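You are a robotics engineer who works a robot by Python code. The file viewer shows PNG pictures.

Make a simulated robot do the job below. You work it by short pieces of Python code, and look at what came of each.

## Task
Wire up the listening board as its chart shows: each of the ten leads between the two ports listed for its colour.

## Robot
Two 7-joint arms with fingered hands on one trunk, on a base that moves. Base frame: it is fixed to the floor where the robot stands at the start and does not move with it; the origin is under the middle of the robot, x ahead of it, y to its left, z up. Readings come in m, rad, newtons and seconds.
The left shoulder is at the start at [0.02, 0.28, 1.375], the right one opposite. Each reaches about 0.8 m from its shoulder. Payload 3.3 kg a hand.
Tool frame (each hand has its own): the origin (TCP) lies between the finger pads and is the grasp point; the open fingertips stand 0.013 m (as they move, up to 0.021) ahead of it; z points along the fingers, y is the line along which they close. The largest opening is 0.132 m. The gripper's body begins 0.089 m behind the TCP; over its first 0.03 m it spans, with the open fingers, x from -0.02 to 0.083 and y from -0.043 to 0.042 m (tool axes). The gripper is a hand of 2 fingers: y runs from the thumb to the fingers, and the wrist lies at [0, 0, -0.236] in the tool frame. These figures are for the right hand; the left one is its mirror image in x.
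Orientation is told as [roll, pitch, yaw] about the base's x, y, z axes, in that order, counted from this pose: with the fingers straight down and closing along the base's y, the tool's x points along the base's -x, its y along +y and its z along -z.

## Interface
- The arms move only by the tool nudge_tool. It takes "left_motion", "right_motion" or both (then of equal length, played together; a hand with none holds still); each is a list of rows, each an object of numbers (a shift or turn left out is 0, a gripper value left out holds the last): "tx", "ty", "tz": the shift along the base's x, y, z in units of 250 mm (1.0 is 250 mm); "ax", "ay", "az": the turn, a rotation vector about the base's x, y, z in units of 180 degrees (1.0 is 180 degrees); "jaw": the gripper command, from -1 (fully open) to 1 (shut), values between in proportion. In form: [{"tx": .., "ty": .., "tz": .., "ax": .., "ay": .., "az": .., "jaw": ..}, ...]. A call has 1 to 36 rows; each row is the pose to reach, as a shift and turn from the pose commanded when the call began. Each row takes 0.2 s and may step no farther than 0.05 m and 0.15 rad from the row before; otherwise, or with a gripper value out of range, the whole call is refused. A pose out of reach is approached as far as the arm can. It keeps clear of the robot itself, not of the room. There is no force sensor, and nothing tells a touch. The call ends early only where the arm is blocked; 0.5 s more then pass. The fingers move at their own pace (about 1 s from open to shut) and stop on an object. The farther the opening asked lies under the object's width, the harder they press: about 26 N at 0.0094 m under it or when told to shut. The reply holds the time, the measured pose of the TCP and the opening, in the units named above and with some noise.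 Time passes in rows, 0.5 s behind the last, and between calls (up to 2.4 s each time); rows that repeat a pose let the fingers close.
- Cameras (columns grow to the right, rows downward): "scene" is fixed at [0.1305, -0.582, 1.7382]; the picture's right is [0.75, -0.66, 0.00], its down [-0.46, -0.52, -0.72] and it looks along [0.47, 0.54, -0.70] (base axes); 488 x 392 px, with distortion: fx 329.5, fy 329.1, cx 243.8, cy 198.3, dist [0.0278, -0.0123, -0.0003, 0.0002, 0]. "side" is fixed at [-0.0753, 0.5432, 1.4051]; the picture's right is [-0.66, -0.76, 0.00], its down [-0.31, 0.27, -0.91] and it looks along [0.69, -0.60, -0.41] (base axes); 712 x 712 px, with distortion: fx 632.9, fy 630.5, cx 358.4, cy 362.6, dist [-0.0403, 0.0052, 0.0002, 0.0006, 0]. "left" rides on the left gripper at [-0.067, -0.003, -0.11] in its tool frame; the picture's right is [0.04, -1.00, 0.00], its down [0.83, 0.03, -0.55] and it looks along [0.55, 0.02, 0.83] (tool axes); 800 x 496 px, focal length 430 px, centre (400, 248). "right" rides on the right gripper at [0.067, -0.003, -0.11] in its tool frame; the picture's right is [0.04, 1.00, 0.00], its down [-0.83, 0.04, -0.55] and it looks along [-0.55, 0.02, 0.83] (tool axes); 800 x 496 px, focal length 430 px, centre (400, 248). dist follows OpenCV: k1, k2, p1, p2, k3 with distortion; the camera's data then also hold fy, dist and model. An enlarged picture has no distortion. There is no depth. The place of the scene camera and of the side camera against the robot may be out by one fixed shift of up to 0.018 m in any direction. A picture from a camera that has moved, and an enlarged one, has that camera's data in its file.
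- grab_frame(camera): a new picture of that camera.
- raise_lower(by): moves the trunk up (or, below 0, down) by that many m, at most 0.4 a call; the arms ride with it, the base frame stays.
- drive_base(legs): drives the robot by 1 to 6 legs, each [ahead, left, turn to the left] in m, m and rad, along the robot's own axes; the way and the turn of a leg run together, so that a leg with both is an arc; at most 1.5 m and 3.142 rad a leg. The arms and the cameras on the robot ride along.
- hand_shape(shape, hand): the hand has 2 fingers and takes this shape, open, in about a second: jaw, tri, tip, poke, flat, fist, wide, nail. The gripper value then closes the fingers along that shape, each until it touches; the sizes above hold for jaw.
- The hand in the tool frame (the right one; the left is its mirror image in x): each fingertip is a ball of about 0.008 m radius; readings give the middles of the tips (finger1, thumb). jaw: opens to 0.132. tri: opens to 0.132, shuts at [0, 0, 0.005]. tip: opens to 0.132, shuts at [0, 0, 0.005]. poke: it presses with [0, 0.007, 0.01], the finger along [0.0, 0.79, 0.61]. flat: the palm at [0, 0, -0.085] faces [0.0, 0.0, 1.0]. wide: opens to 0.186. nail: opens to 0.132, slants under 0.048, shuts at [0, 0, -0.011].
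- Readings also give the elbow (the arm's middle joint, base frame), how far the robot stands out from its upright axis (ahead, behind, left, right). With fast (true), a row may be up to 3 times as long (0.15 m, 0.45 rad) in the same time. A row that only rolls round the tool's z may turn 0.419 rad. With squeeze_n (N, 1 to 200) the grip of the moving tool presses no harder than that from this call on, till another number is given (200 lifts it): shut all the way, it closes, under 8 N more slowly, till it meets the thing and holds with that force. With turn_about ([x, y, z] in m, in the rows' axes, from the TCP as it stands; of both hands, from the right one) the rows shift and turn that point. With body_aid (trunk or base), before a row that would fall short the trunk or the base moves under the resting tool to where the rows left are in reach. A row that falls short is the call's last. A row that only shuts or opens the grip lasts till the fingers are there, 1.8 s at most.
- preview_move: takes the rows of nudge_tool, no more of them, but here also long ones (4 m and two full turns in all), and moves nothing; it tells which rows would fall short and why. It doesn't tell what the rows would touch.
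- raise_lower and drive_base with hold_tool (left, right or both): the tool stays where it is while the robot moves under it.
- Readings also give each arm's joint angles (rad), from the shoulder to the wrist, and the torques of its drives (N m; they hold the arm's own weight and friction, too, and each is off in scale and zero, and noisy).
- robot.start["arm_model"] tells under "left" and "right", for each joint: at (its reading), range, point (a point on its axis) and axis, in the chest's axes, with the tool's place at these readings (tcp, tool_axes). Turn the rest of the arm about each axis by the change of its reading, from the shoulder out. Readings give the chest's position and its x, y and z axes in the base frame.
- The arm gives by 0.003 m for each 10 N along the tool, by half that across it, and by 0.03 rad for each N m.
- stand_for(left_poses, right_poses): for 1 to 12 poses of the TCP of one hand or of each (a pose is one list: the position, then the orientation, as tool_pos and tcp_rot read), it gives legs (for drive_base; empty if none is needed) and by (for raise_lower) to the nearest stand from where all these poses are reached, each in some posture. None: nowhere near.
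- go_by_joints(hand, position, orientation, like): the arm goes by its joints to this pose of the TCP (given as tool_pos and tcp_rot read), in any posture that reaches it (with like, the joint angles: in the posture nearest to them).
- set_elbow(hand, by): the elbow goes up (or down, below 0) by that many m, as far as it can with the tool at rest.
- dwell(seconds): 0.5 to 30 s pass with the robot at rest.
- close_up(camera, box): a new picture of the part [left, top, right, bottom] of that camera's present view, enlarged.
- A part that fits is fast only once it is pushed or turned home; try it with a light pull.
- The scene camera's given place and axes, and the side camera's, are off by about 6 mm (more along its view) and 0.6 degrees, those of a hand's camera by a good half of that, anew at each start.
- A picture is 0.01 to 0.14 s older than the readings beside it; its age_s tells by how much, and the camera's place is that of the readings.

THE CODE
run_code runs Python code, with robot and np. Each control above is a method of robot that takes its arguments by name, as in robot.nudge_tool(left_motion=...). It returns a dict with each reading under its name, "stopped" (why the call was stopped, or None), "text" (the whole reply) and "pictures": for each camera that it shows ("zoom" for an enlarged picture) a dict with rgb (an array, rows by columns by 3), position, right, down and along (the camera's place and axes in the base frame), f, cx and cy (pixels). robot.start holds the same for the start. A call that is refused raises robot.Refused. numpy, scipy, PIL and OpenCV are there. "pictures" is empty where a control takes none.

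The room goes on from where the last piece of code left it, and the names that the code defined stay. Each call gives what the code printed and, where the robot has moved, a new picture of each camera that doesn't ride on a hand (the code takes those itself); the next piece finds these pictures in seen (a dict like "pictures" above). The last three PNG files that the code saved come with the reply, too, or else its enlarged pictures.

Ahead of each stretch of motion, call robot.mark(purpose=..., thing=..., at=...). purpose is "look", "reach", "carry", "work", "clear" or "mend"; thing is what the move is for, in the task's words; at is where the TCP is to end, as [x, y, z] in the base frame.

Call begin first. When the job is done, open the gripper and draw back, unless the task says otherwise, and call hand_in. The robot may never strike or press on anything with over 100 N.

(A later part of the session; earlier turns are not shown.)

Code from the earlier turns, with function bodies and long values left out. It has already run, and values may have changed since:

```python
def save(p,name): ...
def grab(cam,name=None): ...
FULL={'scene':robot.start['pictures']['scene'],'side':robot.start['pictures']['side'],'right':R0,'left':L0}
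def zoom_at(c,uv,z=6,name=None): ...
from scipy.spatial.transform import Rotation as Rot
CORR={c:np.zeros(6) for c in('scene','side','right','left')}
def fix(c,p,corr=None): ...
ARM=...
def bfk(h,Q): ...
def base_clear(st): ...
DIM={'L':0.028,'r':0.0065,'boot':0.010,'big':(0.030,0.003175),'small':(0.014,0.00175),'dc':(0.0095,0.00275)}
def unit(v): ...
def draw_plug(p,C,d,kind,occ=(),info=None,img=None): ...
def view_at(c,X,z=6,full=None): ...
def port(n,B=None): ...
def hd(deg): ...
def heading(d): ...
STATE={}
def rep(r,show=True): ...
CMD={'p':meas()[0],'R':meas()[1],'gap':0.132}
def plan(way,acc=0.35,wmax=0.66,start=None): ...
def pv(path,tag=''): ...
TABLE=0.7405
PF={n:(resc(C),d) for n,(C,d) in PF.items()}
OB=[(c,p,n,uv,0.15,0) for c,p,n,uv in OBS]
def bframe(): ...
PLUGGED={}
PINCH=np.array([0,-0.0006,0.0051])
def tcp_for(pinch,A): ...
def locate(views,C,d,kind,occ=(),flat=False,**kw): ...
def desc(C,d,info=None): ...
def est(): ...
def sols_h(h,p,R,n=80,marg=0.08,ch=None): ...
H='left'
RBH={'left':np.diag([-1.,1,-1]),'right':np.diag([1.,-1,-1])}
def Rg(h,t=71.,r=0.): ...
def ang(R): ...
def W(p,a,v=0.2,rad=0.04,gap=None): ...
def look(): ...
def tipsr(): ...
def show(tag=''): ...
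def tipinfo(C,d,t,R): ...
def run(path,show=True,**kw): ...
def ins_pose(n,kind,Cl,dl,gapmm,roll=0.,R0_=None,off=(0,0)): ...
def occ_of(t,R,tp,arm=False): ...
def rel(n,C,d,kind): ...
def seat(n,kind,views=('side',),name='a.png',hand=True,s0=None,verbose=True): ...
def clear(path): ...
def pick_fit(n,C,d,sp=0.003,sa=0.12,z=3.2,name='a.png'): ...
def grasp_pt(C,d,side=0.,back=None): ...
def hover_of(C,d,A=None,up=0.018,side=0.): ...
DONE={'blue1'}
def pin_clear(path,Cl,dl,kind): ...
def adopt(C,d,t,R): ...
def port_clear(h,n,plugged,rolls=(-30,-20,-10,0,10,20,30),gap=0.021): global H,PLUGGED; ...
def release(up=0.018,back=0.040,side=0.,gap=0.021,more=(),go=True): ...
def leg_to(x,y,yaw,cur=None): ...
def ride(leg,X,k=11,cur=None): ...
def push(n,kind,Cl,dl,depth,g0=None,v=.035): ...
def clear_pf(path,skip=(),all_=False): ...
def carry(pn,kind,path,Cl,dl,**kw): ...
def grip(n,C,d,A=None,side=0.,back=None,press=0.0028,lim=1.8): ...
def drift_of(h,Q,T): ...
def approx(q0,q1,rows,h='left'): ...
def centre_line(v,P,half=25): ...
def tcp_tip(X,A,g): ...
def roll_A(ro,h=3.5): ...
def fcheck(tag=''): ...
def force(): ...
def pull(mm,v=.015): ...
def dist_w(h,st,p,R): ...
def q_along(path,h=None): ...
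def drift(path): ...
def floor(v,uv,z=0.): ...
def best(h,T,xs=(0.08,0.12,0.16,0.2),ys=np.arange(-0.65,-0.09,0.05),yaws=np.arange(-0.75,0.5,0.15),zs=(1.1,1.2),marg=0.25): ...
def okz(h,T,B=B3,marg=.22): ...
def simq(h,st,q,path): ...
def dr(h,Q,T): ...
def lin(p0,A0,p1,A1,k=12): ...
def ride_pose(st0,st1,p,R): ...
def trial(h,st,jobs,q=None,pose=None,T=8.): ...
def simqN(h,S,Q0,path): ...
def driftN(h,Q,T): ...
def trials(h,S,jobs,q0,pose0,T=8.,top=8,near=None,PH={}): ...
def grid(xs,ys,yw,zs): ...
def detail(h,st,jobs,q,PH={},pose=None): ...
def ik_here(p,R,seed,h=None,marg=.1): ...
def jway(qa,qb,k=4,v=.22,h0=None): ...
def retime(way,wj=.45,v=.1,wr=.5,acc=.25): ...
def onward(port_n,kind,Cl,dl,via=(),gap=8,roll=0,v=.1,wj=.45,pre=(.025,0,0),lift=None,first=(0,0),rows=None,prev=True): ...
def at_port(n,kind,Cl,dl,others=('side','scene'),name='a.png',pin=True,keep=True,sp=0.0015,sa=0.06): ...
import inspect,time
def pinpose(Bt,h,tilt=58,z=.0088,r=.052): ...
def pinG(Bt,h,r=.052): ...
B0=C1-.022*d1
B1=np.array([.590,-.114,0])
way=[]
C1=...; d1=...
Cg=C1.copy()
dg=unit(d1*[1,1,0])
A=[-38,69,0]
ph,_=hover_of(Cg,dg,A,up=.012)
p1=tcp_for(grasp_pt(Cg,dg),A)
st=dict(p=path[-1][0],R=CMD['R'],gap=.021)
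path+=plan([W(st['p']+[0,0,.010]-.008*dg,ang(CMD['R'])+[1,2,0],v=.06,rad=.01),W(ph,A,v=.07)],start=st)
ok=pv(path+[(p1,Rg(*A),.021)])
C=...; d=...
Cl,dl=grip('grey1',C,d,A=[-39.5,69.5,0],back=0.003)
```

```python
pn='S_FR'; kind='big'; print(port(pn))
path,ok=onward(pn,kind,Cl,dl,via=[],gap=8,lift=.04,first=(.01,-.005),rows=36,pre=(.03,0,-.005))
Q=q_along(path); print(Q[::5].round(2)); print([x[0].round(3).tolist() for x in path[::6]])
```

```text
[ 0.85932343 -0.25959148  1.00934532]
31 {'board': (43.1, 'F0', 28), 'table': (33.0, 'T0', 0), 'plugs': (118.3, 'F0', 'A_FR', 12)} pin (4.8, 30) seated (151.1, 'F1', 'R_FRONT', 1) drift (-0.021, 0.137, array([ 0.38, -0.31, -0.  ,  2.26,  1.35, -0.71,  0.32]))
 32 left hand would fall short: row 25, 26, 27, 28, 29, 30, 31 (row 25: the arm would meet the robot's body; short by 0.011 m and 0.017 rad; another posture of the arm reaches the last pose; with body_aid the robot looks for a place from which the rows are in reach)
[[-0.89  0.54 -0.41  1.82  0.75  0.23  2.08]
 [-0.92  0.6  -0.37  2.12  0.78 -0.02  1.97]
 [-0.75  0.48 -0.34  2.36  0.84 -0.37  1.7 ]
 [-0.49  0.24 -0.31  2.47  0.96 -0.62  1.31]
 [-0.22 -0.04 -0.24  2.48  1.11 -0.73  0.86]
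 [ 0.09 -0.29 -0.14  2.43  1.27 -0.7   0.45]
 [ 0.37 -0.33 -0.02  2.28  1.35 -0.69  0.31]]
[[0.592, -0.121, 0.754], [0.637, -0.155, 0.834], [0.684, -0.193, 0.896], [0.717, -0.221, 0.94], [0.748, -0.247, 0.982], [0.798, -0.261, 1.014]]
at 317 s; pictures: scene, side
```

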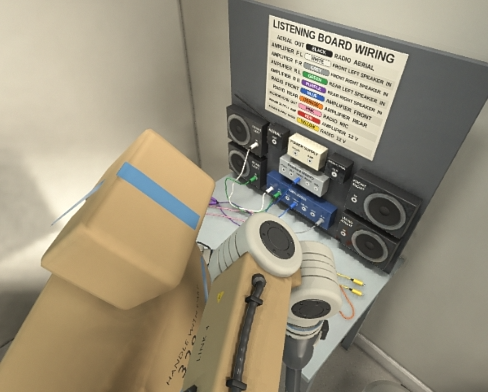

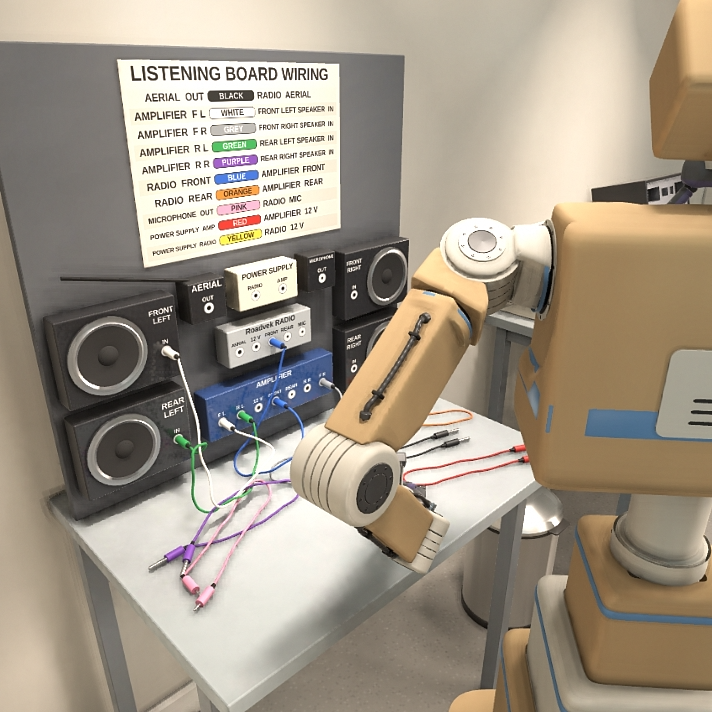

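```python
for roll in (-20,-35):
    path,ok=onward(pn,kind,Cl,dl,via=[],gap=8,lift=.04,first=(.01,-.005),rows=36,pre=(.025,0,-.003),roll=roll)
    Q=q_along(path); print(roll,ok,Q[:,1].min().round(2),ang(path[-1][1]).round(1))
```

```text
28 {'board': (43.1, 'F0', 25), 'table': (31.8, 'T0', 0), 'plugs': (115.0, 'F0', 'A_FR', 11)} pin (4.8, 27) seated (141.8, 'F1', 'R_FRONT', 1) drift (-0.014, 0.123, array([ 0.2 , -0.1 , -0.09,  2.32,  1.18, -0.84,  1.  ]))
 29 every row is in reach
-20 True -0.15 [ -7.4  71.9 -19.9]
25 {'board': (43.1, 'F0', 22), 'table': (31.6, 'F0', 0), 'plugs': (113.1, 'F0', 'A_FR', 11)} pin (4.8, 24) seated (139.0, 'F1', 'A_FR', 1) drift (0.008, 0.104, array([ 0.04,  0.13, -0.17,  2.32,  0.99, -0.82,  1.67]))
 26 every row is in reach
-35 True 0.07 [ -9.   75.3 -34.6]
at 317 s; pictures: scene, side
```

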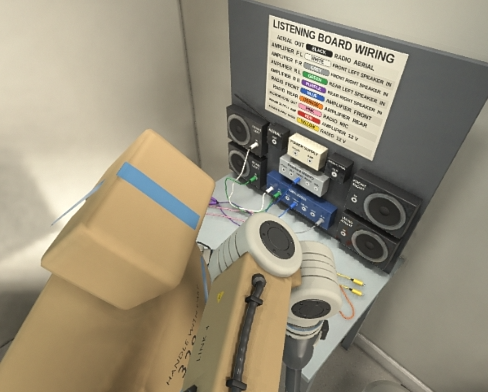

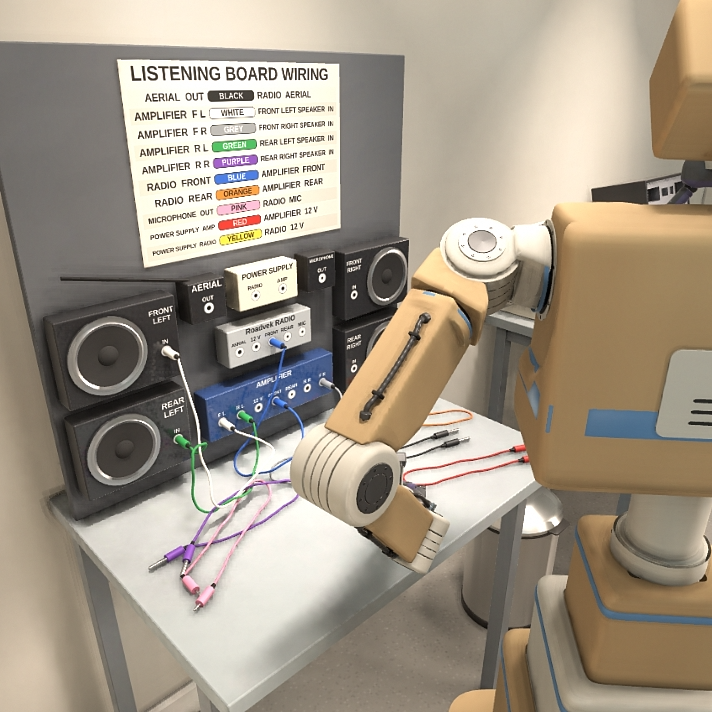

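```python
path,ok=onward(pn,kind,Cl,dl,via=[],gap=8,lift=.04,first=(.01,-.005),rows=36,pre=(.025,0,-.003),roll=-20,wj=.38,v=.095)
if ok: C,d,t2,R2,e1=carry(pn,kind,path,Cl,dl)
```

```text
32 {'board': (43.1, 'F0', 29), 'table': (28.3, 'T0', 0), 'plugs': (115.0, 'F0', 'A_FR', 13)} pin (4.8, 31) seated (141.8, 'F1', 'R_FRONT', 1) drift (-0.012, 0.105, array([ 0.2 , -0.1 , -0.09,  2.32,  1.18, -0.84,  1.  ]))
 33 every row is in reach
t 323.8 rows 32 at [ 0.7992 -0.2599  1.0132] [ -7.5  71.8 -20. ] err [ 1.1 -0.1  0.5] gap 0.0048 q [ 0.19 -0.13 -0.07  2.34  1.16 -0.84  0.97]
ports ['A_RR', 'S_RR', 'S_FR'] cam shift [ 0.3 -0.5 -0.1  0.3 -0.4 -0.5] rms 0.1
hand only: gap 9.5 left -9.75 up 3.23 yaw -11.8 pitch 4.5 [102] [107]
joint:     gap 9.4 left -9.79 up 3.02 yaw -11.8 pitch 4.3 [97, 49, 61] [103, 69, 83] [0.038, 0.039, 0.074] | others [(205, [9.4, 3.0, 4.3]), (204, [9.4, 3.0, 4.3])]
tip along -1.9 radial 11.8 up -2.5; tip along -2.9 radial 12.6 up 6.6;
at 324 s; pictures: scene, side, a.png
```

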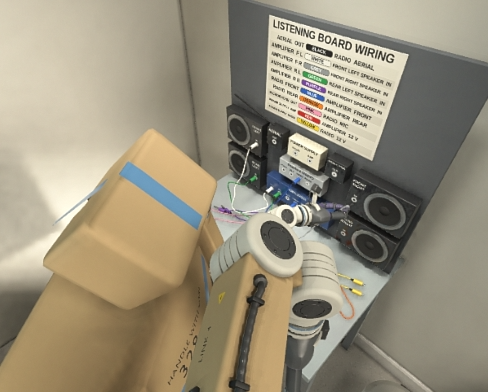

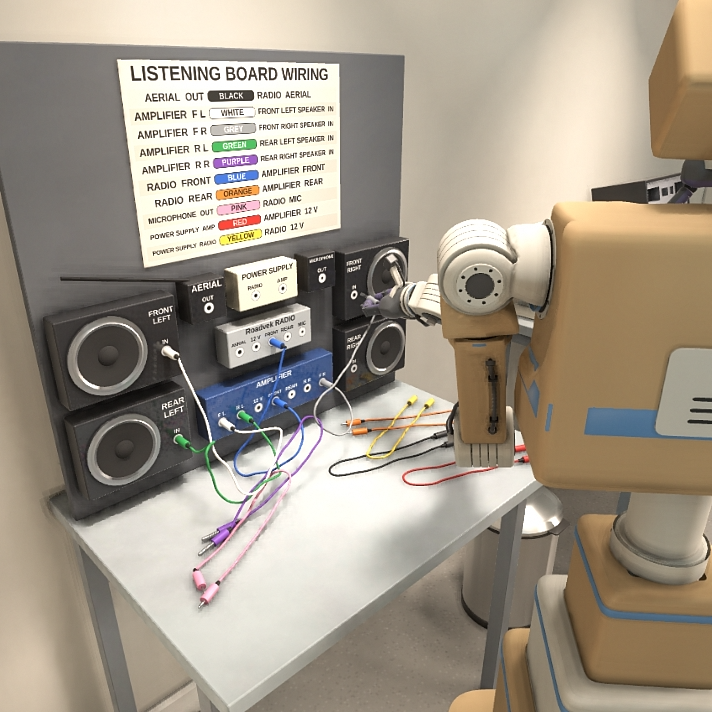

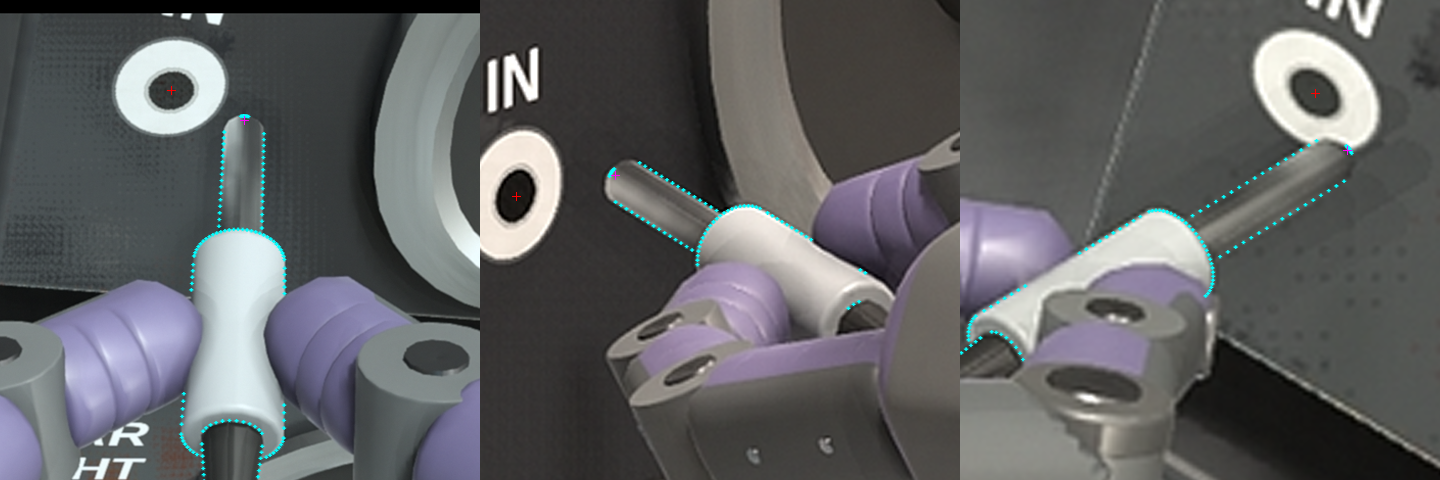

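```python
Cl,dl=adopt(C,d,t2,R2); b,M=bframe()
for dr in (0,-8):
    R0=Rot.from_rotvec(np.radians(dr)*M[0]).as_matrix()@R2; p,R=ins_pose(pn,kind,Cl,dl,3.0,R0_=R0); path=plan([W(p,ang(R),v=.04)],wmax=.5); pe,Re=ins_pose(pn,kind,Cl,dl,-37.5,R0_=R)
    full=path+plan([W(pe,ang(Re),v=.035)],start=dict(p=p,R=R,gap=0.)); Q=q_along(full); print(dr,len(path),ang(R).round(1),clear(full),Q[len(path)].round(2),Q[-1].round(2),pin_clear(path,Cl,dl,kind)); pv(full)
```

```text
0 12 [  5.9  67.3 -20.2] {'board': (-2.1, 'T0', 18), 'table': (255.4, 'F0', 0), 'plugs': (152.8, 'F1', 'R_FRONT', 18)} [ 0.4  -0.3  -0.04  2.19  1.37 -0.61  0.79] [ 0.46 -0.2   0.04  2.06  1.29 -0.7   0.9 ] (-0.2, 11)
 19 left hand would fall short: row 11, 12, 13, 14, 15, 16 (row 11: the arm would meet the robot's body; short by 0.001 m and 0.07 rad; another posture of the arm reaches the last pose; with body_aid the robot looks for a place from which the rows are in reach)
-8 14 [  6.   66.9 -28.2] {'board': (-2.1, 'T0', 20), 'table': (252.1, 'F0', 13), 'plugs': (151.3, 'F1', 'R_FRONT', 20)} [ 0.35 -0.27 -0.04  2.22  1.32 -0.67  0.96] [ 0.41 -0.17  0.03  2.09  1.23 -0.77  1.1 ] (-0.2, 13)
 21 every row is in reach
at 324 s; pictures: scene, side
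```

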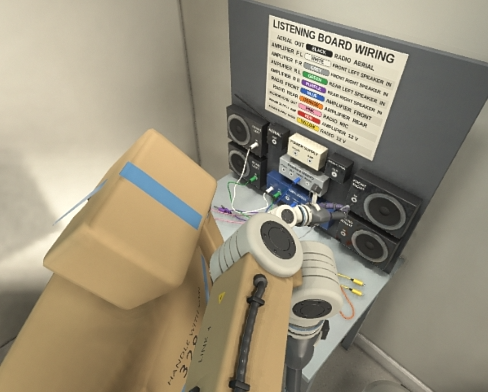

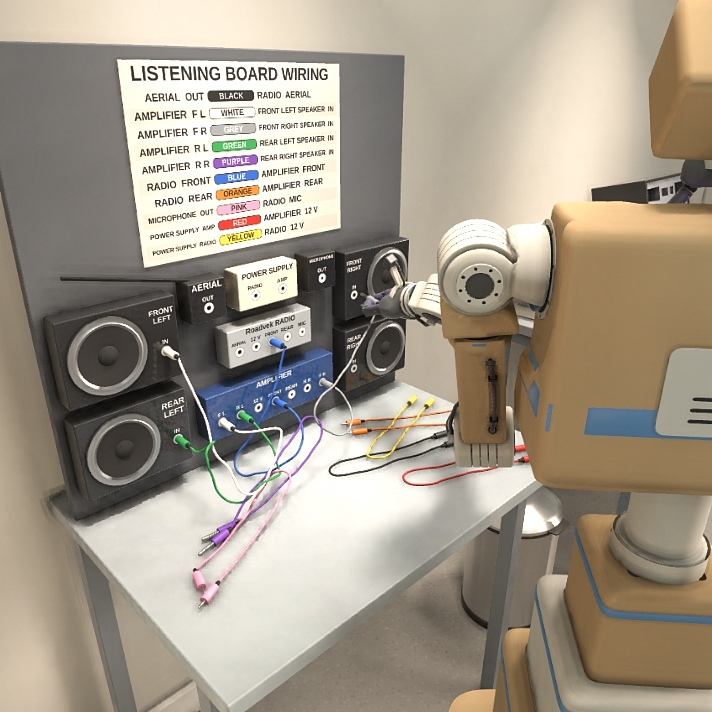

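```python
R0=Rot.from_rotvec(np.radians(-11)*M[0]).as_matrix()@R2; p,R=ins_pose(pn,kind,Cl,dl,3.0,R0_=R0); path=plan([W(p,ang(R),v=.045)],wmax=.55); pe,Re=ins_pose(pn,kind,Cl,dl,-37.5,R0_=R)
if pv(path+plan([W(pe,ang(Re),v=.035)],start=dict(p=p,R=R,gap=0.))):
    run(path)
    for c in ('side','scene'): FULL[c]=grab(c)
    C,d,t2,R2,e1=at_port(pn,kind,Cl,dl,name='b.png',sp=0.0015,sa=0.05); e=rel(pn,C,d,kind)
    Cl2,dl2=(C-t2)@R2,d@R2; print(np.linalg.norm((Cl2+dl2*(.015+DIM[kind][0]))-(Cl+dl*(.015+DIM[kind][0])))*1000)
```

```text
20 every row is in reach
t 326.8 rows 13 at [ 0.804  -0.2607  1.0132] [  6.2  66.7 -31.3] err [-0.4  0.2  0.4] gap 0.0048 q [ 0.34 -0.15 -0.14  2.26  1.45 -0.71  1.02]
ports ['S_FR'] cam shift [-0.2 -1.1  0.2 -0.1 -0.  -0.1] rms 0.0
hand only: gap 4.1 left -0.05 up 0.27 yaw -0.2 pitch 0.2 [101] [106]
joint:     gap 2.9 left -0.47 up -0.47 yaw -0.3 pitch 0.1 [55, 79, 27] [70, 100, 48] [0.063, 0.054, 0.088] | others [(149, [2.9, -0.4, 0.2]), (144, [3.3, 0.1, 1.0])]
tip along -3.1 radial 11.9 up -3.9; tip along -4.0 radial 12.8 up 9.5; 
1.5323456185829476
at 327 s; pictures: scene, side, b.png
```

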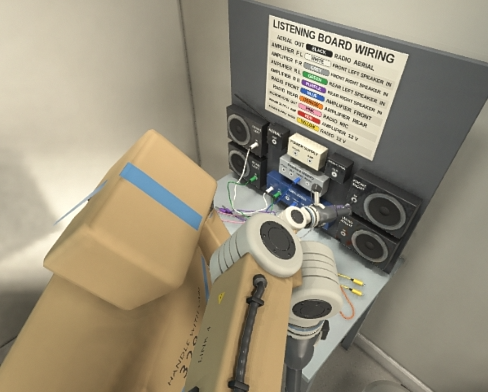

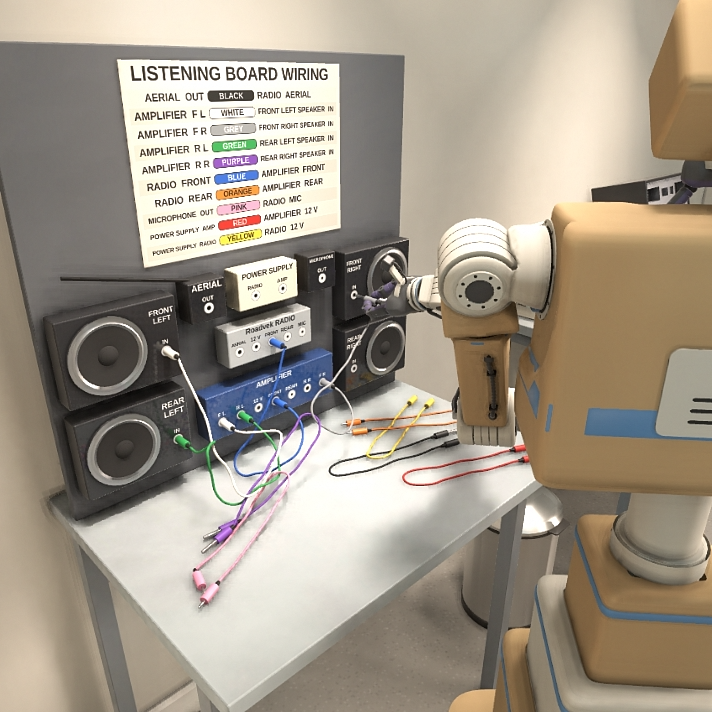

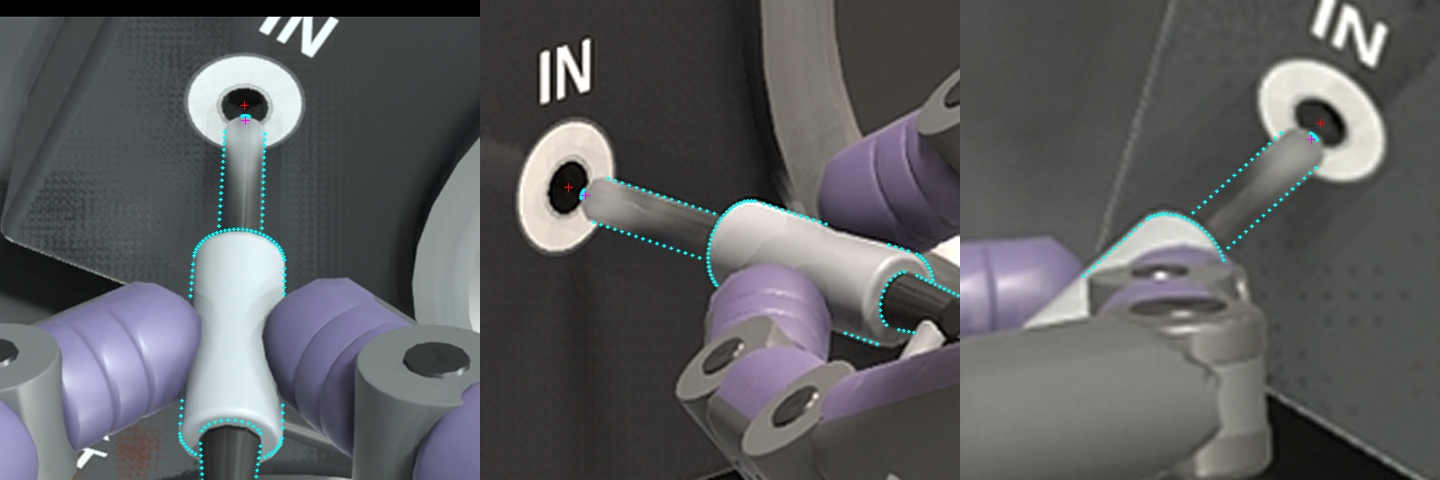

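```python
Cl,dl=adopt(C+0.3*(e1[0]-C),d,t2,R2)
robot.mark(purpose='work',thing='push grey plug into its port',at=[float(x) for x in ins_pose(pn,kind,Cl,dl,-30,R0_=R2)[0]])
push(pn,kind,Cl,dl,37.0); seat(pn,kind,views=('side','scene')); show()
path=release(up=.02,back=.045,go=False); pv(path)
```

```text
{'board': (-0.9, 'T0', 7), 'table': (251.1, 'F0', 0), 'plugs': (150.7, 'F1', 'A_FR', 7)}
t 329.0 rows 8 at [ 0.8403 -0.2575  1.0142] [  6.2  66.6 -31.2] err [-3.2  0.6  0.7] gap 0.0061 q [ 0.39 -0.15  0.01  2.14  1.26 -0.79  1.13]
S_FR stands out by mm [-0.6, 6.3]
 pic [ 0.8389 -0.2589  1.0134] [  6.1  66.5 -31.3] err [-4.6 -0.8 -0.1] tips [[11.5, 6.0], [-10.6, 4.4]]
lag 3.9 {'board': (2.1, 'T0', 0), 'table': (250.3, 'F0', 0), 'plugs': (149.9, 'F1', 'A_FR', 0)}
 7 left hand would fall short: row 6, 7 (row 6: the arm would meet the robot's body; short by 0.017 m and 0.0 rad; another posture of the arm reaches the last pose; with body_aid the robot looks for a place from which the rows are in reach)
at 329 s; pictures: scene, side, a.png
```

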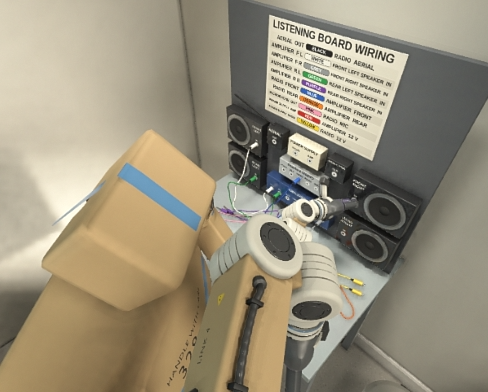

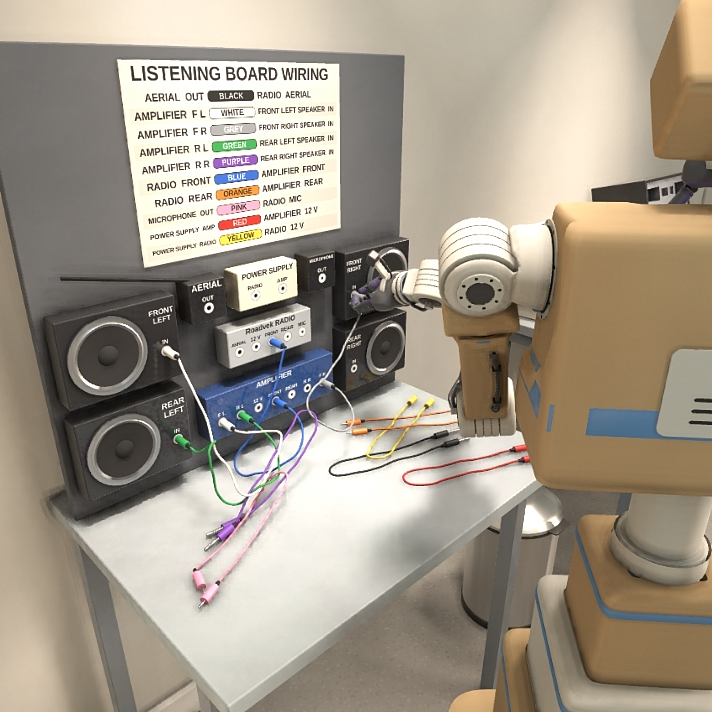

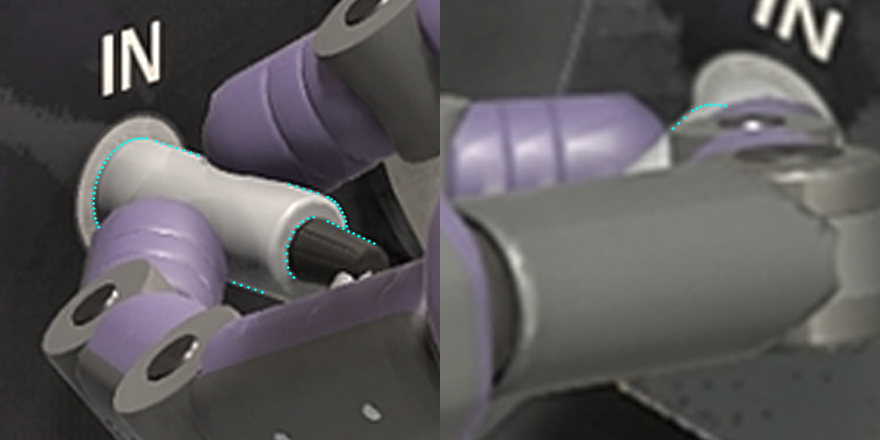

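```python
DONE.add('grey1'); b,M=bframe(); t,R=est(); A=ang(CMD['R']); lag=(CMD['p']-t)@M[0]; p0=CMD['p']-max(0,lag-0.0007)*M[0]
upv=Rot.from_rotvec(np.radians(-31)*M[0]).apply(M[2]); print(upv)
path=[(p0,CMD['R'],0.0),(p0,CMD['R'],.021),(p0,CMD['R'],.021)]
path+=plan([W(p0-.010*M[0]+.010*upv,A,v=.05,rad=.008),W(p0-.035*M[0]+.032*upv,A+[-7,0,0],v=.1,rad=.02),W([.70,-.27,1.03],[-42,68,-5],v=.16)],start=dict(p=p0,R=CMD['R'],gap=.021))
PLUGGED['S_FR']='grey'; print(clear(path[3:])); Q=q_along(path); print(Q[::3].round(2)); ok=pv(path)
for k in ('right_tool_pos','right_tcp_rot','right_joint angles','right_elbow','right_finger_gap'): print(k,STATE.get(k))
print([k for k in STATE.keys()])
```

```text
[-0.03166629  0.51406368  0.8571673 ]
{'board': (7.2, 'T0', 0), 'table': (254.7, 'F0', 0), 'plugs': (5.0, 'F0', 'S_FR', 0)}
[[ 0.39 -0.15  0.01  2.14  1.26 -0.79  1.13]
 [ 0.39 -0.14  0.01  2.12  1.25 -0.79  1.15]
 [ 0.42 -0.21  0.05  2.33  1.41 -0.89  0.8 ]
 [ 0.47 -0.37  0.25  2.48  1.44 -1.12  0.26]
 [ 0.29 -0.37  0.37  2.48  0.67 -1.4   0.74]
 [ 0.44 -0.37  0.54  2.48  1.09 -1.74 -0.02]]
 16 left hand would fall short: row 6, 7, 8, 9, 10, 11, 12, 13, 14, 15, 16 (row 6: the arm would meet the robot's body; short by 0.009 m and 0.035 rad; the last pose is in reach with the trunk moved by 0.1 m; with body_aid the robot looks for a place from which the rows are in reach)
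right_tool_pos [0.3031, -0.4838, 1.1806]
right_tcp_rot [0.001, 0.001, -0.798]
right_joint angles [2.58, 0.106, -1.637, 1.709, -1.457, 0.976, 1.627]
right_elbow [0.1001, -0.5608, 1.4483]
right_finger_gap 0.132
['stopped', 'clock', 'left_tool_pos', 'left_tcp_rot', 'left_finger_gap', 'left_shape', 'left_fingertips', 'left_joint angles', 'left_joint torques', 'left_elbow', 'right_tool_pos', 'right_tcp_rot', 'right_finger_gap', 'right_shape', 'right_fingertips', 'right_joint angles', 'right_joint torques', 'right_elbow', 'trunk travel left (down, up)', 'robot x, y, heading', 'stands out', 'chest position', 'chest axes', "left joints allow a turn about the tool's z of", 'left hand out of reach, approached as far as the arm can']
at 329 s; pictures: scene, side
```

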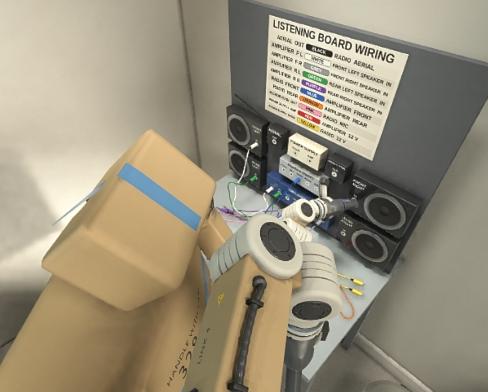

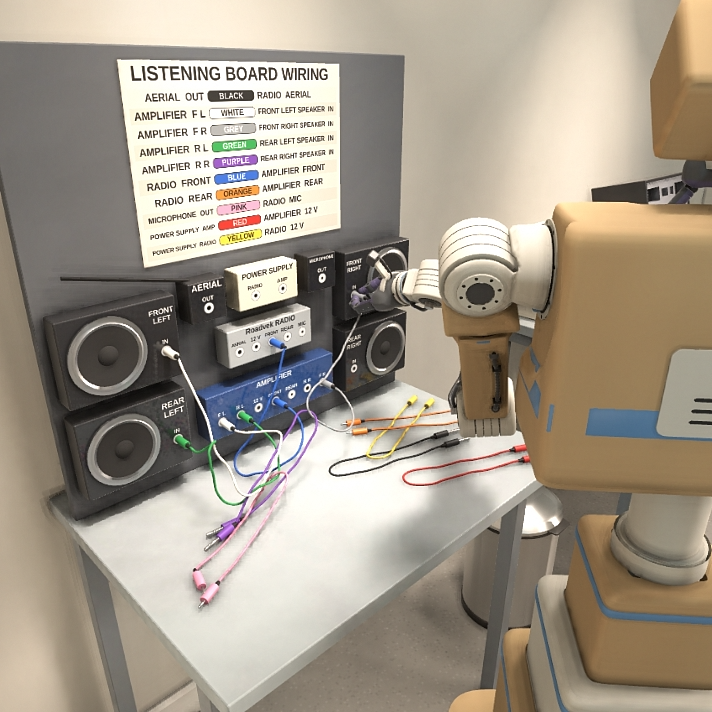

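```python
def rp(dh1,dh2,u2,end,Ae):
    path=[(p0,CMD['R'],0.0),(p0,CMD['R'],.021),(p0,CMD['R'],.021)]
    path+=plan([W(p0-.010*M[0]+.007*upv,A+[dh1,1,0],v=.05,rad=.008),W(p0-.040*M[0]+u2*upv,A+[dh2,5,0],v=.1,rad=.02),W(p0-.075*M[0]+.008*upv,A+[dh2-9,5,5],v=.13,rad=.03),W(end,Ae,v=.16)],start=dict(p=p0,R=CMD['R'],gap=.021)); return path
for args in [(-3,-14,.018,[.69,-.25,.90],[-42,70,-10]),(-4,-18,.016,[.69,-.24,.88],[-42,70,-10])]:
    path=rp(*args); Q=q_along(path); print(clear(path[3:]),Q[:,1].min().round(2),Q[:,3].max().round(2),Q[-1].round(2)); ok=pv(path)
```

```text
{'board': (7.7, 'T0', 0), 'table': (147.8, 'F0', 12), 'plugs': (4.4, 'F0', 'S_FR', 0)} -0.15 2.48 [-0.64  0.64 -0.07  2.34  0.29 -0.49  2.22]
 16 every row is in reach
{'board': (6.4, 'T0', 0), 'table': (127.8, 'F0', 13), 'plugs': (4.1, 'F0', 'S_FR', 0)} -0.15 2.48 [-0.65  0.75 -0.19  2.28  0.44 -0.41  2.25]
 17 every row is in reach
at 329 s; pictures: scene, side
```

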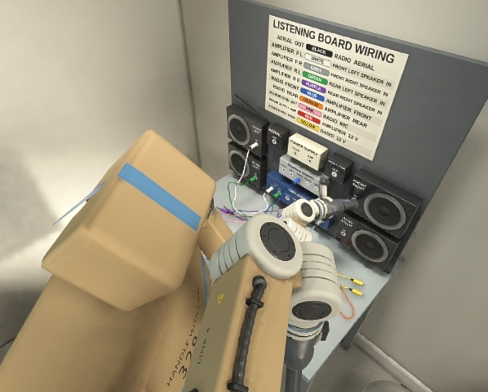

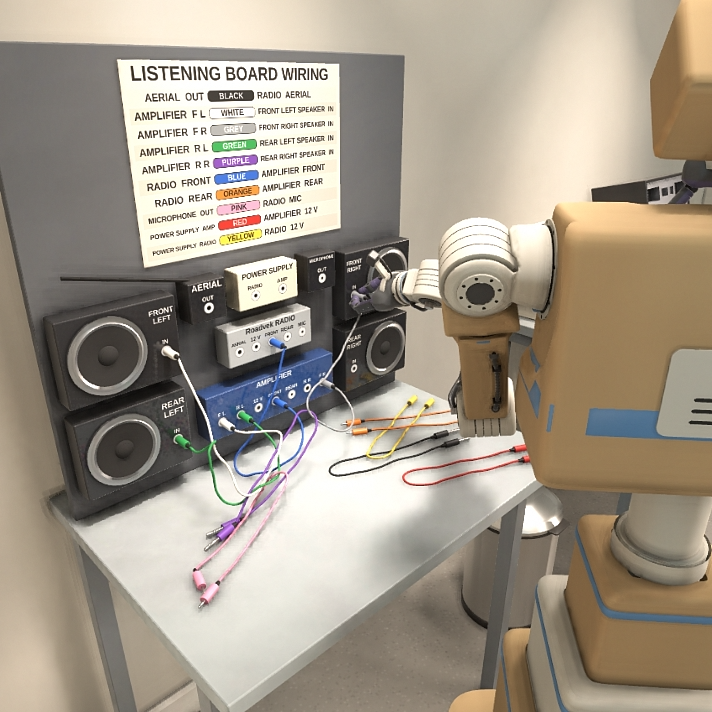

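```python
path=rp(-3,-14,.018,[.69,-.25,.90],[-42,70,-10])
robot.mark(purpose='clear',thing='grey plug, seated',at=[float(x) for x in path[-1][0]]); run(path)
for c in ('side','scene'): FULL[c]=grab(c)
seat('S_FR','big',views=('side','scene'),name='b.png',hand=False)
Vs=fix('scene',zoom_at('scene',(265,215),3.2)); save(Vs,'a.png'); look(); save(FULL['left'],'c.png')
```

```text
t 333.2 rows 16 at [ 0.6917 -0.2491  0.9003] [-42.1  70.2 -10.1] err [1.7 0.9 0.3] gap 0.0191 q [-0.59  0.88 -0.32  2.35  0.61 -0.48  2.23]
S_FR stands out by mm [-0.8, -0.8]
at 333 s; pictures: scene, side, b.png, a.png, c.png
```

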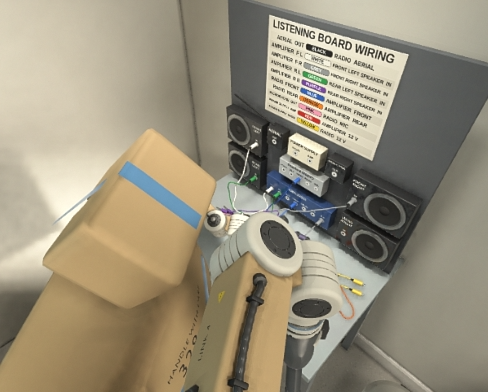

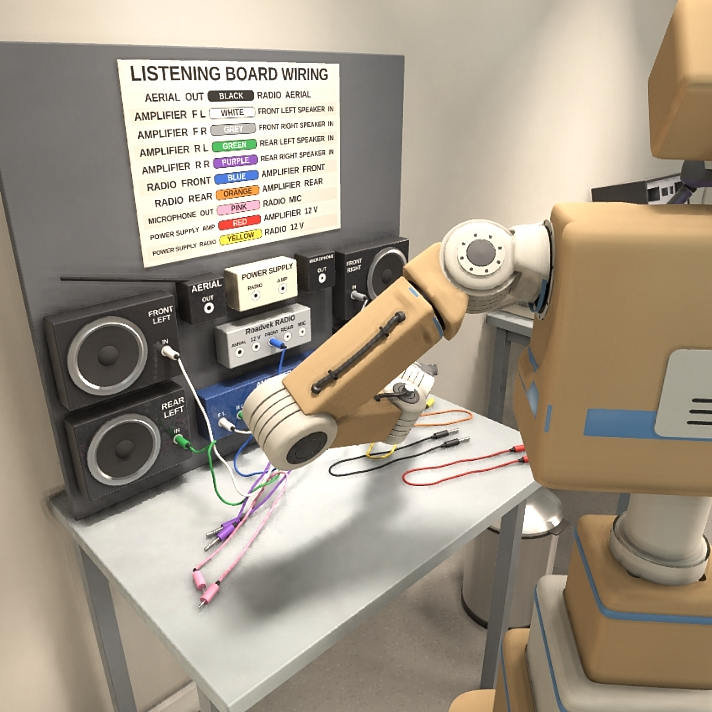

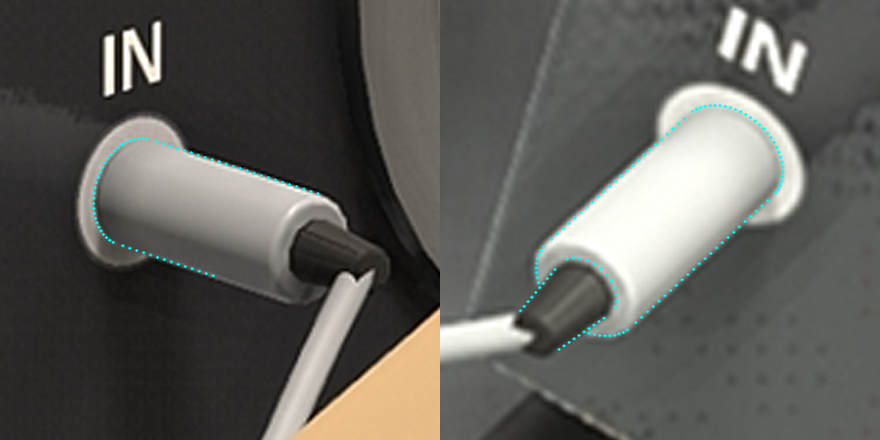

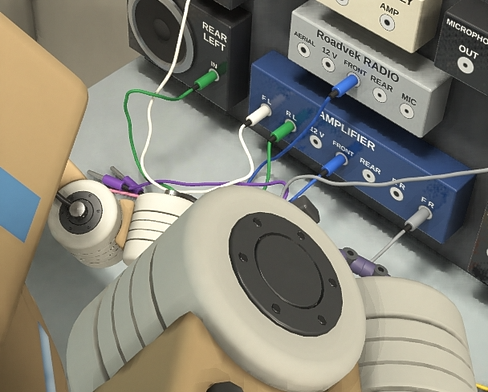

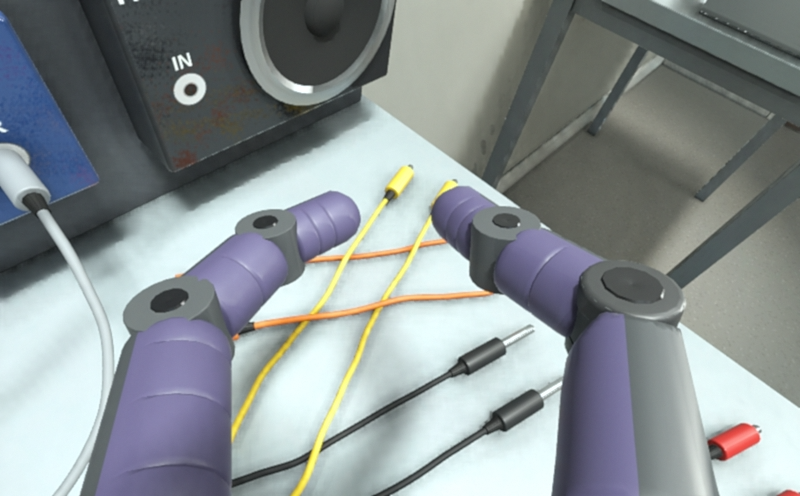

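```python
print({k:np.round(v,4).tolist() if not isinstance(v,dict) else v for k,v in CORR.items()}); print(RBH, PINCH)
from collections import Counter
print(Counter([o[0] for o in OB]))
```

```text
{'scene': [-0.0026, 0.0054, -0.0029, -0.0066, -0.004, 0.0034], 'side': [0.0057, -0.0069, 0.0022, -0.0014, -0.0018, -0.0052], 'right': [-0.0009, -0.0018, 0.0002, -0.0024, -0.0011, 0.0007], 'left': [0.0013, 0.0016, 0.0019, -0.0018, 0.0006, -0.0027]}
{'left': array([[-1.,  0.,  0.],
       [ 0.,  1.,  0.],
       [ 0.,  0., -1.]]), 'right': array([[ 1.,  0.,  0.],
       [ 0., -1.,  0.],
       [ 0.,  0., -1.]])} [ 0.     -0.0006  0.0051]
Counter({'left': 82, 'right': 47, 'side': 41, 'scene': 36})
at 333 s; pictures: none, as the robot has not moved
```

```python
print(ARM['right']['rng'].T.round(2)); print(STATE['robot x, y, heading'],STATE['chest position'],STATE['trunk travel left (down, up)'],STATE['stands out'],STATE['left_elbow'])
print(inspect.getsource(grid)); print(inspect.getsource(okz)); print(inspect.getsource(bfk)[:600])
H0=H
for n in ('orange1','orange2'): print(n,PF[n][0].round(3),round(heading(PF[n][1])))
H='right'
st=np.array([.12,0.,.6,1.12]); C,d=PF['orange1']; A=[63,71.5,0]; p1=tcp_for(grasp_pt(C,d),A)
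Q,E=sols_h('right',p1,Rg(*A),n=200,ch=(np.array([st[0],st[1],st[3]]),Rot.from_euler('z',st[2]).as_matrix()))
o=np.argsort(E[:,2]); 
for i in o[::max(1,len(o)//14)]: print(Q[i].round(2),E[i].round(2))
H=H0
```

```text
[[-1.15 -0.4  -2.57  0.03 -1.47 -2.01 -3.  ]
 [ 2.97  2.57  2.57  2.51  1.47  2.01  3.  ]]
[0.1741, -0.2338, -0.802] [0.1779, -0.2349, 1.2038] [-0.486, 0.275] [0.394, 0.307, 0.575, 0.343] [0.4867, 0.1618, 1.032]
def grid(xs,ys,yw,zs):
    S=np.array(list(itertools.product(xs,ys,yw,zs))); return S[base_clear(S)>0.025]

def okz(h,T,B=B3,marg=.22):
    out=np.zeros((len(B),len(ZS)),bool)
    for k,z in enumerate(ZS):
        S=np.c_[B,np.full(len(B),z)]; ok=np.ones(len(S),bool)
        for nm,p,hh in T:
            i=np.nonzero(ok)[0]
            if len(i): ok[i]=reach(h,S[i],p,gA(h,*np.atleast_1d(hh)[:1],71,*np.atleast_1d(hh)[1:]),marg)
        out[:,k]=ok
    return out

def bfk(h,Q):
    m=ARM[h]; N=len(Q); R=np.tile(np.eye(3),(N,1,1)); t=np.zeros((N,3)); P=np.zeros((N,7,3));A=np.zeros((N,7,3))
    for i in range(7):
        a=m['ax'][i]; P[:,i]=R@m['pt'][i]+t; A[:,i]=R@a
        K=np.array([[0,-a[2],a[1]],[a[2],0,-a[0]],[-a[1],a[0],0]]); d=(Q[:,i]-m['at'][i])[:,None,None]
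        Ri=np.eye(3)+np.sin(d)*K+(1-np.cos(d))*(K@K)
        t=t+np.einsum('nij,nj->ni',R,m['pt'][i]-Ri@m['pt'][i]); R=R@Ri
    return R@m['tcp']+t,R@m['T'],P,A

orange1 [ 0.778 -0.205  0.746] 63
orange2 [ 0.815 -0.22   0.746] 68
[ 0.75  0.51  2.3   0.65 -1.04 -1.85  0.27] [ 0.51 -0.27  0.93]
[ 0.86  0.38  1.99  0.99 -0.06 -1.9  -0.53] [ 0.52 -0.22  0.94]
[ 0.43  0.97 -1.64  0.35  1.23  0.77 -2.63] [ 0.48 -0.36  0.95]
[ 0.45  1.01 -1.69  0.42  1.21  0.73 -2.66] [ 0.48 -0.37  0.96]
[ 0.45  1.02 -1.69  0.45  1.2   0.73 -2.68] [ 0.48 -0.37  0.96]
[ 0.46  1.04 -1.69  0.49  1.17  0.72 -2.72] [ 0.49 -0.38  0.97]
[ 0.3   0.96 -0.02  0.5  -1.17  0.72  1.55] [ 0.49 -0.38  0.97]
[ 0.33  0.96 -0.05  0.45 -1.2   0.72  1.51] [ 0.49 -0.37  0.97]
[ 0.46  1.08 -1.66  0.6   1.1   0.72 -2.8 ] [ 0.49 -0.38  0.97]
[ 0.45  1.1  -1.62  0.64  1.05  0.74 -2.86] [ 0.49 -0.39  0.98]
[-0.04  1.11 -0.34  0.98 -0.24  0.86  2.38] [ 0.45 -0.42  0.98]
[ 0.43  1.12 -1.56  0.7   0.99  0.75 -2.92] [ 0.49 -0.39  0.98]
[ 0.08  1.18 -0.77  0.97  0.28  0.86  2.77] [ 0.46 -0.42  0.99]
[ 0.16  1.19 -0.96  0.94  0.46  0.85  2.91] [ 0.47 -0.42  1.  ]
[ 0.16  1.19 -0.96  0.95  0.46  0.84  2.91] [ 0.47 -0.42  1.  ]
at 333 s; pictures: none, as the robot has not moved
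```

```python
base=list(PLUGGED); rl=(-60,-45,-30,-20,-10,0,10,20,30,45,60)
for n,ex in (('A_REAR',[]),('R_REAR',['A_REAR']),('A_RR',['A_REAR']),('S_RR',['A_RR']),('R_MIC',['R_REAR','A_RR']),('MIC',['R_MIC'])):
    print(n,[(r,c[0]) for r,c in port_clear('right',n,base+ex,rl)])
H='right'
try:
    S=grid(np.arange(.04,.25,.04),np.arange(-.3,.11,.05),np.arange(.1,1.0,.15),(1.05,1.12,1.2)); print(len(S))
    qn=np.array([-.6,.7,-.3,2.0,.5,-.2,2.2])
    trials('right',S,[('orange1','A_REAR',10),('orange2','R_REAR',15)],qn,None,top=14)
finally: H='left'
```

```text
A_REAR [(-60, 13.2), (-45, 5.2), (-30, -2.3), (-20, -4.8), (-10, -3.6), (0, 0.8), (10, 4.8), (20, 8.5), (30, 12.5), (45, 17.3), (60, 22.1)]
R_REAR [(-60, 10.2), (-45, 3.1), (-30, -3.9), (-20, -6.1), (-10, -5.4), (0, -1.5), (10, 1.5), (20, 5.3), (30, 9.1), (45, 13.8), (60, 18.6)]
A_RR [(-60, 13.2), (-45, 5.2), (-30, -2.3), (-20, -4.8), (-10, -3.6), (0, -4.4), (10, -9.4), (20, -8.7), (30, -2.0), (45, 7.1), (60, 15.0)]
S_RR [(-60, 49.9), (-45, 40.4), (-30, 34.8), (-20, 34.1), (-10, 36.0), (0, 40.3), (10, 46.2), (20, 52.6), (30, 58.4), (45, 65.2), (60, 70.1)]
R_MIC [(-60, 10.2), (-45, 3.1), (-30, -3.9), (-20, -6.1), (-10, -5.4), (0, -1.5), (10, 1.5), (20, 5.3), (30, 9.1), (45, 13.8), (60, 18.6)]
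MIC [(-60, 57.3), (-45, 66.2), (-30, 76.5), (-20, 74.2), (-10, 68.1), (0, 62.4), (10, 57.0), (20, 51.8), (30, 46.3), (45, 40.9), (60, 41.4)]
870
[ 0.2  -0.1   0.55  1.2 ] err 0.4 marg 0.29 elbow z 0.91 [[-0.0, 0.07], [-0.02, 0.15]]
[ 0.2 -0.1  0.7  1.2] err 0.5 marg 0.25 elbow z 0.91 [[-0.01, 0.05], [-0.05, 0.11]]
[ 0.2  -0.15  0.55  1.2 ] err 0.4 marg 0.23 elbow z 0.91 [[-0.0, 0.08], [-0.02, 0.16]]
[ 0.08 -0.3   0.85  1.12] err 0.3 marg 0.29 elbow z 0.88 [[0.01, 0.1], [0.07, 0.11]]
[ 0.24 -0.05  0.55  1.2 ] err 0.5 marg 0.21 elbow z 0.91 [[0.0, 0.05], [-0.02, 0.1]]
[ 0.04 -0.3   0.85  1.05] err 0.3 marg 0.32 elbow z 0.86 [[0.03, 0.08], [0.07, 0.11]]
[ 0.08 -0.3   0.7   1.05] err 0.2 marg 0.28 elbow z 0.84 [[0.03, 0.1], [0.06, 0.11]]
[ 0.2  -0.05  0.7   1.2 ] err 0.5 marg 0.21 elbow z 0.91 [[-0.01, 0.04], [-0.04, 0.08]]
[ 0.24 -0.05  0.4   1.2 ] err 0.4 marg 0.21 elbow z 0.91 [[0.01, 0.07], [0.01, 0.15]]
[ 0.08 -0.25  0.7   1.05] err 0.4 marg 0.27 elbow z 0.84 [[0.02, 0.1], [0.05, 0.11]]
[ 0.08 -0.15  0.85  1.12] err 0.4 marg 0.29 elbow z 0.87 [[-0.04, 0.07], [0.1, 0.0]]
[ 0.2  -0.15  0.7   1.2 ] err 0.4 marg 0.19 elbow z 0.91 [[-0.01, 0.07], [-0.05, 0.13]]
[ 0.12 -0.3   0.85  1.2 ] err 0.2 marg 0.18 elbow z 0.93 [[0.01, 0.1], [0.02, 0.15]]
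[ 0.16 -0.15  0.7   1.2 ] err 0.5 marg 0.19 elbow z 0.91 [[-0.01, 0.07], [-0.03, 0.14]]
at 333 s; pictures: none, as the robot has not moved
```

```python
PF0=dict(PF); H='right'
try:
    for n,(x,y,h) in dict(purple1=(.62,-.03,85),purple2=(.60,.0,85),pink1=(.58,.02,90),pink2=(.55,.03,90)).items(): PF[n]=(np.array([x,y,TABLE+.0065]),hd(h))
    S=grid(np.arange(.08,.25,.03),np.arange(-.3,.06,.05),np.arange(.4,1.0,.1),(1.12,1.2)); print(len(S))
    for ro in (45,-45):
        jobs=[('orange1','A_REAR',10),('orange2','R_REAR',15),('purple1','A_RR',ro),('purple2','S_RR',0),('pink1','R_MIC',15),('pink2','MIC',0)]
        trials('right',S,jobs,qn,None,top=6); print()
finally: H='left'; PF.update(PF0)
```

```text
560
[ 0.11 -0.2   0.6   1.12] err 0.5 marg 0.2 elbow z 0.85 [[-0.0, 0.1], [0.06, 0.13], [-0.04, 0.09], [-0.06, 0.12], [-0.17, 0.18], [-0.14, 0.16]]
[ 0.14 -0.2   0.5   1.12] err 0.5 marg 0.19 elbow z 0.84 [[-0.0, 0.11], [0.05, 0.14], [-0.04, 0.1], [-0.07, 0.13], [-0.18, 0.18], [-0.18, 0.17]]
[ 0.08 -0.25  0.8   1.12] err 1.1 marg 0.18 elbow z 0.84 [[-0.0, 0.1], [0.07, 0.09], [-0.04, 0.09], [-0.07, 0.12], [-0.22, 0.19], [-0.24, 0.18]]
[ 0.11 -0.25  0.6   1.12] err 0.5 marg 0.11 elbow z 0.84 [[0.01, 0.11], [0.06, 0.16], [-0.04, 0.1], [-0.06, 0.13], [-0.05, 0.16], [-0.11, 0.13]]
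[ 0.14 -0.25  0.7   1.2 ] err 0.5 marg 0.1 elbow z 0.91 [[0.01, 0.1], [0.03, 0.16], [-0.03, 0.1], [-0.04, 0.12], [-0.07, 0.16], [-0.23, 0.24]]
[ 0.11 -0.3   0.9   1.2 ] err 0.5 marg 0.1 elbow z 0.91 [[0.01, 0.09], [0.01, 0.14], [-0.03, 0.09], [-0.04, 0.12], [-0.08, 0.16], [-0.24, 0.24]]

[ 0.08 -0.2   0.7   1.12] err 0.5 marg 0.12 elbow z 0.85 [[-0.0, 0.1], [0.07, 0.14], [-0.02, 0.19], [-0.06, 0.12], [-0.13, 0.17], [-0.06, 0.14]]
[ 0.11 -0.2   0.6   1.12] err 0.5 marg 0.12 elbow z 0.84 [[-0.0, 0.1], [0.06, 0.13], [-0.03, 0.2], [-0.06, 0.13], [-0.13, 0.18], [-0.14, 0.16]]
[ 0.14 -0.15  0.5   1.12] err 0.5 marg 0.11 elbow z 0.84 [[-0.02, 0.11], [0.07, 0.09], [-0.09, 0.21], [-0.06, 0.12], [-0.21, 0.2], [0.01, 0.12]]
[ 0.14 -0.2   0.7   1.2 ] err 0.5 marg 0.09 elbow z 0.92 [[0.0, 0.09], [0.01, 0.16], [-0.01, 0.18], [-0.04, 0.11], [-0.09, 0.16], [-0.28, 0.25]]
[ 0.11 -0.25  0.9   1.2 ] err 0.5 marg 0.08 elbow z 0.92 [[-0.0, 0.08], [-0.01, 0.14], [-0.0, 0.18], [-0.04, 0.11], [-0.09, 0.16], [-0.26, 0.25]]
[ 0.11 -0.2   0.9   1.2 ] err 0.5 marg 0.09 elbow z 0.92 [[-0.01, 0.07], [-0.03, 0.13], [-0.02, 0.16], [-0.03, 0.1], [-0.11, 0.16], [-0.3, 0.26]]
at 333 s; pictures: none, as the robot has not moved
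```

```python
leg=leg_to(.11,-.20,.62); print(np.round(leg,3))
X=np.array([STATE['left_tool_pos'],STATE['left_elbow'],STATE['right_tool_pos'],STATE['right_elbow']])
T,S=ride(leg,X); print(base_clear(S).round(3)); 
for k,nm in enumerate(('Ltcp','Lelb','Rtcp','Relb')): print(nm,T[::2,k].round(2).tolist())
```

```text
[-0.073  0.03   1.422]
[0.076 0.096 0.107 0.109 0.103 0.089 0.083 0.09  0.107 0.133 0.164]
Ltcp [[0.69, -0.25, 0.9], [0.67, -0.09, 0.9], [0.6, 0.06, 0.9], [0.49, 0.18, 0.9], [0.36, 0.26, 0.9], [0.2, 0.31, 0.9]]
Lelb [[0.49, 0.16, 1.03], [0.36, 0.25, 1.03], [0.21, 0.29, 1.03], [0.05, 0.29, 1.03], [-0.1, 0.25, 1.03], [-0.23, 0.17, 1.03]]
Rtcp [[0.3, -0.48, 1.18], [0.36, -0.42, 1.18], [0.4, -0.35, 1.18], [0.41, -0.27, 1.18], [0.41, -0.19, 1.18], [0.38, -0.11, 1.18]]
Relb [[0.1, -0.56, 1.45], [0.19, -0.55, 1.45], [0.27, -0.52, 1.45], [0.34, -0.47, 1.45], [0.39, -0.4, 1.45], [0.42, -0.32, 1.45]]
at 333 s; pictures: none, as the robot has not moved
```

```python
C,d=PF['orange1']; H='right'; p1=tcp_for(grasp_pt(C,d),[63,71.5,0]); H='left'
robot.mark(purpose='reach',thing='orange lead, plug',at=[float(x) for x in p1])
r=rep(robot.drive_base(legs=[leg]),False); print(r['stopped'],STATE['robot x, y, heading'],STATE['chest position'])
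if not r['stopped']:
    r=rep(robot.raise_lower(by=1.125-STATE['chest position'][2]),False); print(r['stopped'],STATE['robot x, y, heading'],STATE['chest position'],STATE['chest axes'])
for k in ('left_tool_pos','left_tcp_rot','right_tool_pos','right_tcp_rot','right_joint angles','right_elbow'): print(k,STATE[k])
for c in ('side','scene'): FULL[c]=grab(c)
V2=fix('side',zoom_at('side',(290,480),2.4)); save(V2,'a.png'); FULL['right']=grab('right'); save(FULL['right'],'b.png')
```

```text
None [0.1089, -0.1989, 0.599] [0.1141, -0.1935, 1.205]
None [0.109, -0.1989, 0.598] [0.1191, -0.1907, 1.1231] [[0.8256, 0.562, -0.0509], [-0.5627, 0.8266, -0.0013], [0.0414, 0.0297, 0.9987]]
left_tool_pos [0.2153, 0.312, 0.8204]
left_tcp_rot [-0.484, -1.185, 1.115]
right_tool_pos [0.3794, -0.1111, 1.1014]
right_tcp_rot [0.0, 0.0, 0.598]
right_joint angles [2.609, 0.115, -1.618, 1.73, -1.456, 0.977, 1.651]
right_elbow [0.43, -0.3262, 1.3651]
at 338 s; pictures: scene, side, a.png, b.png
```

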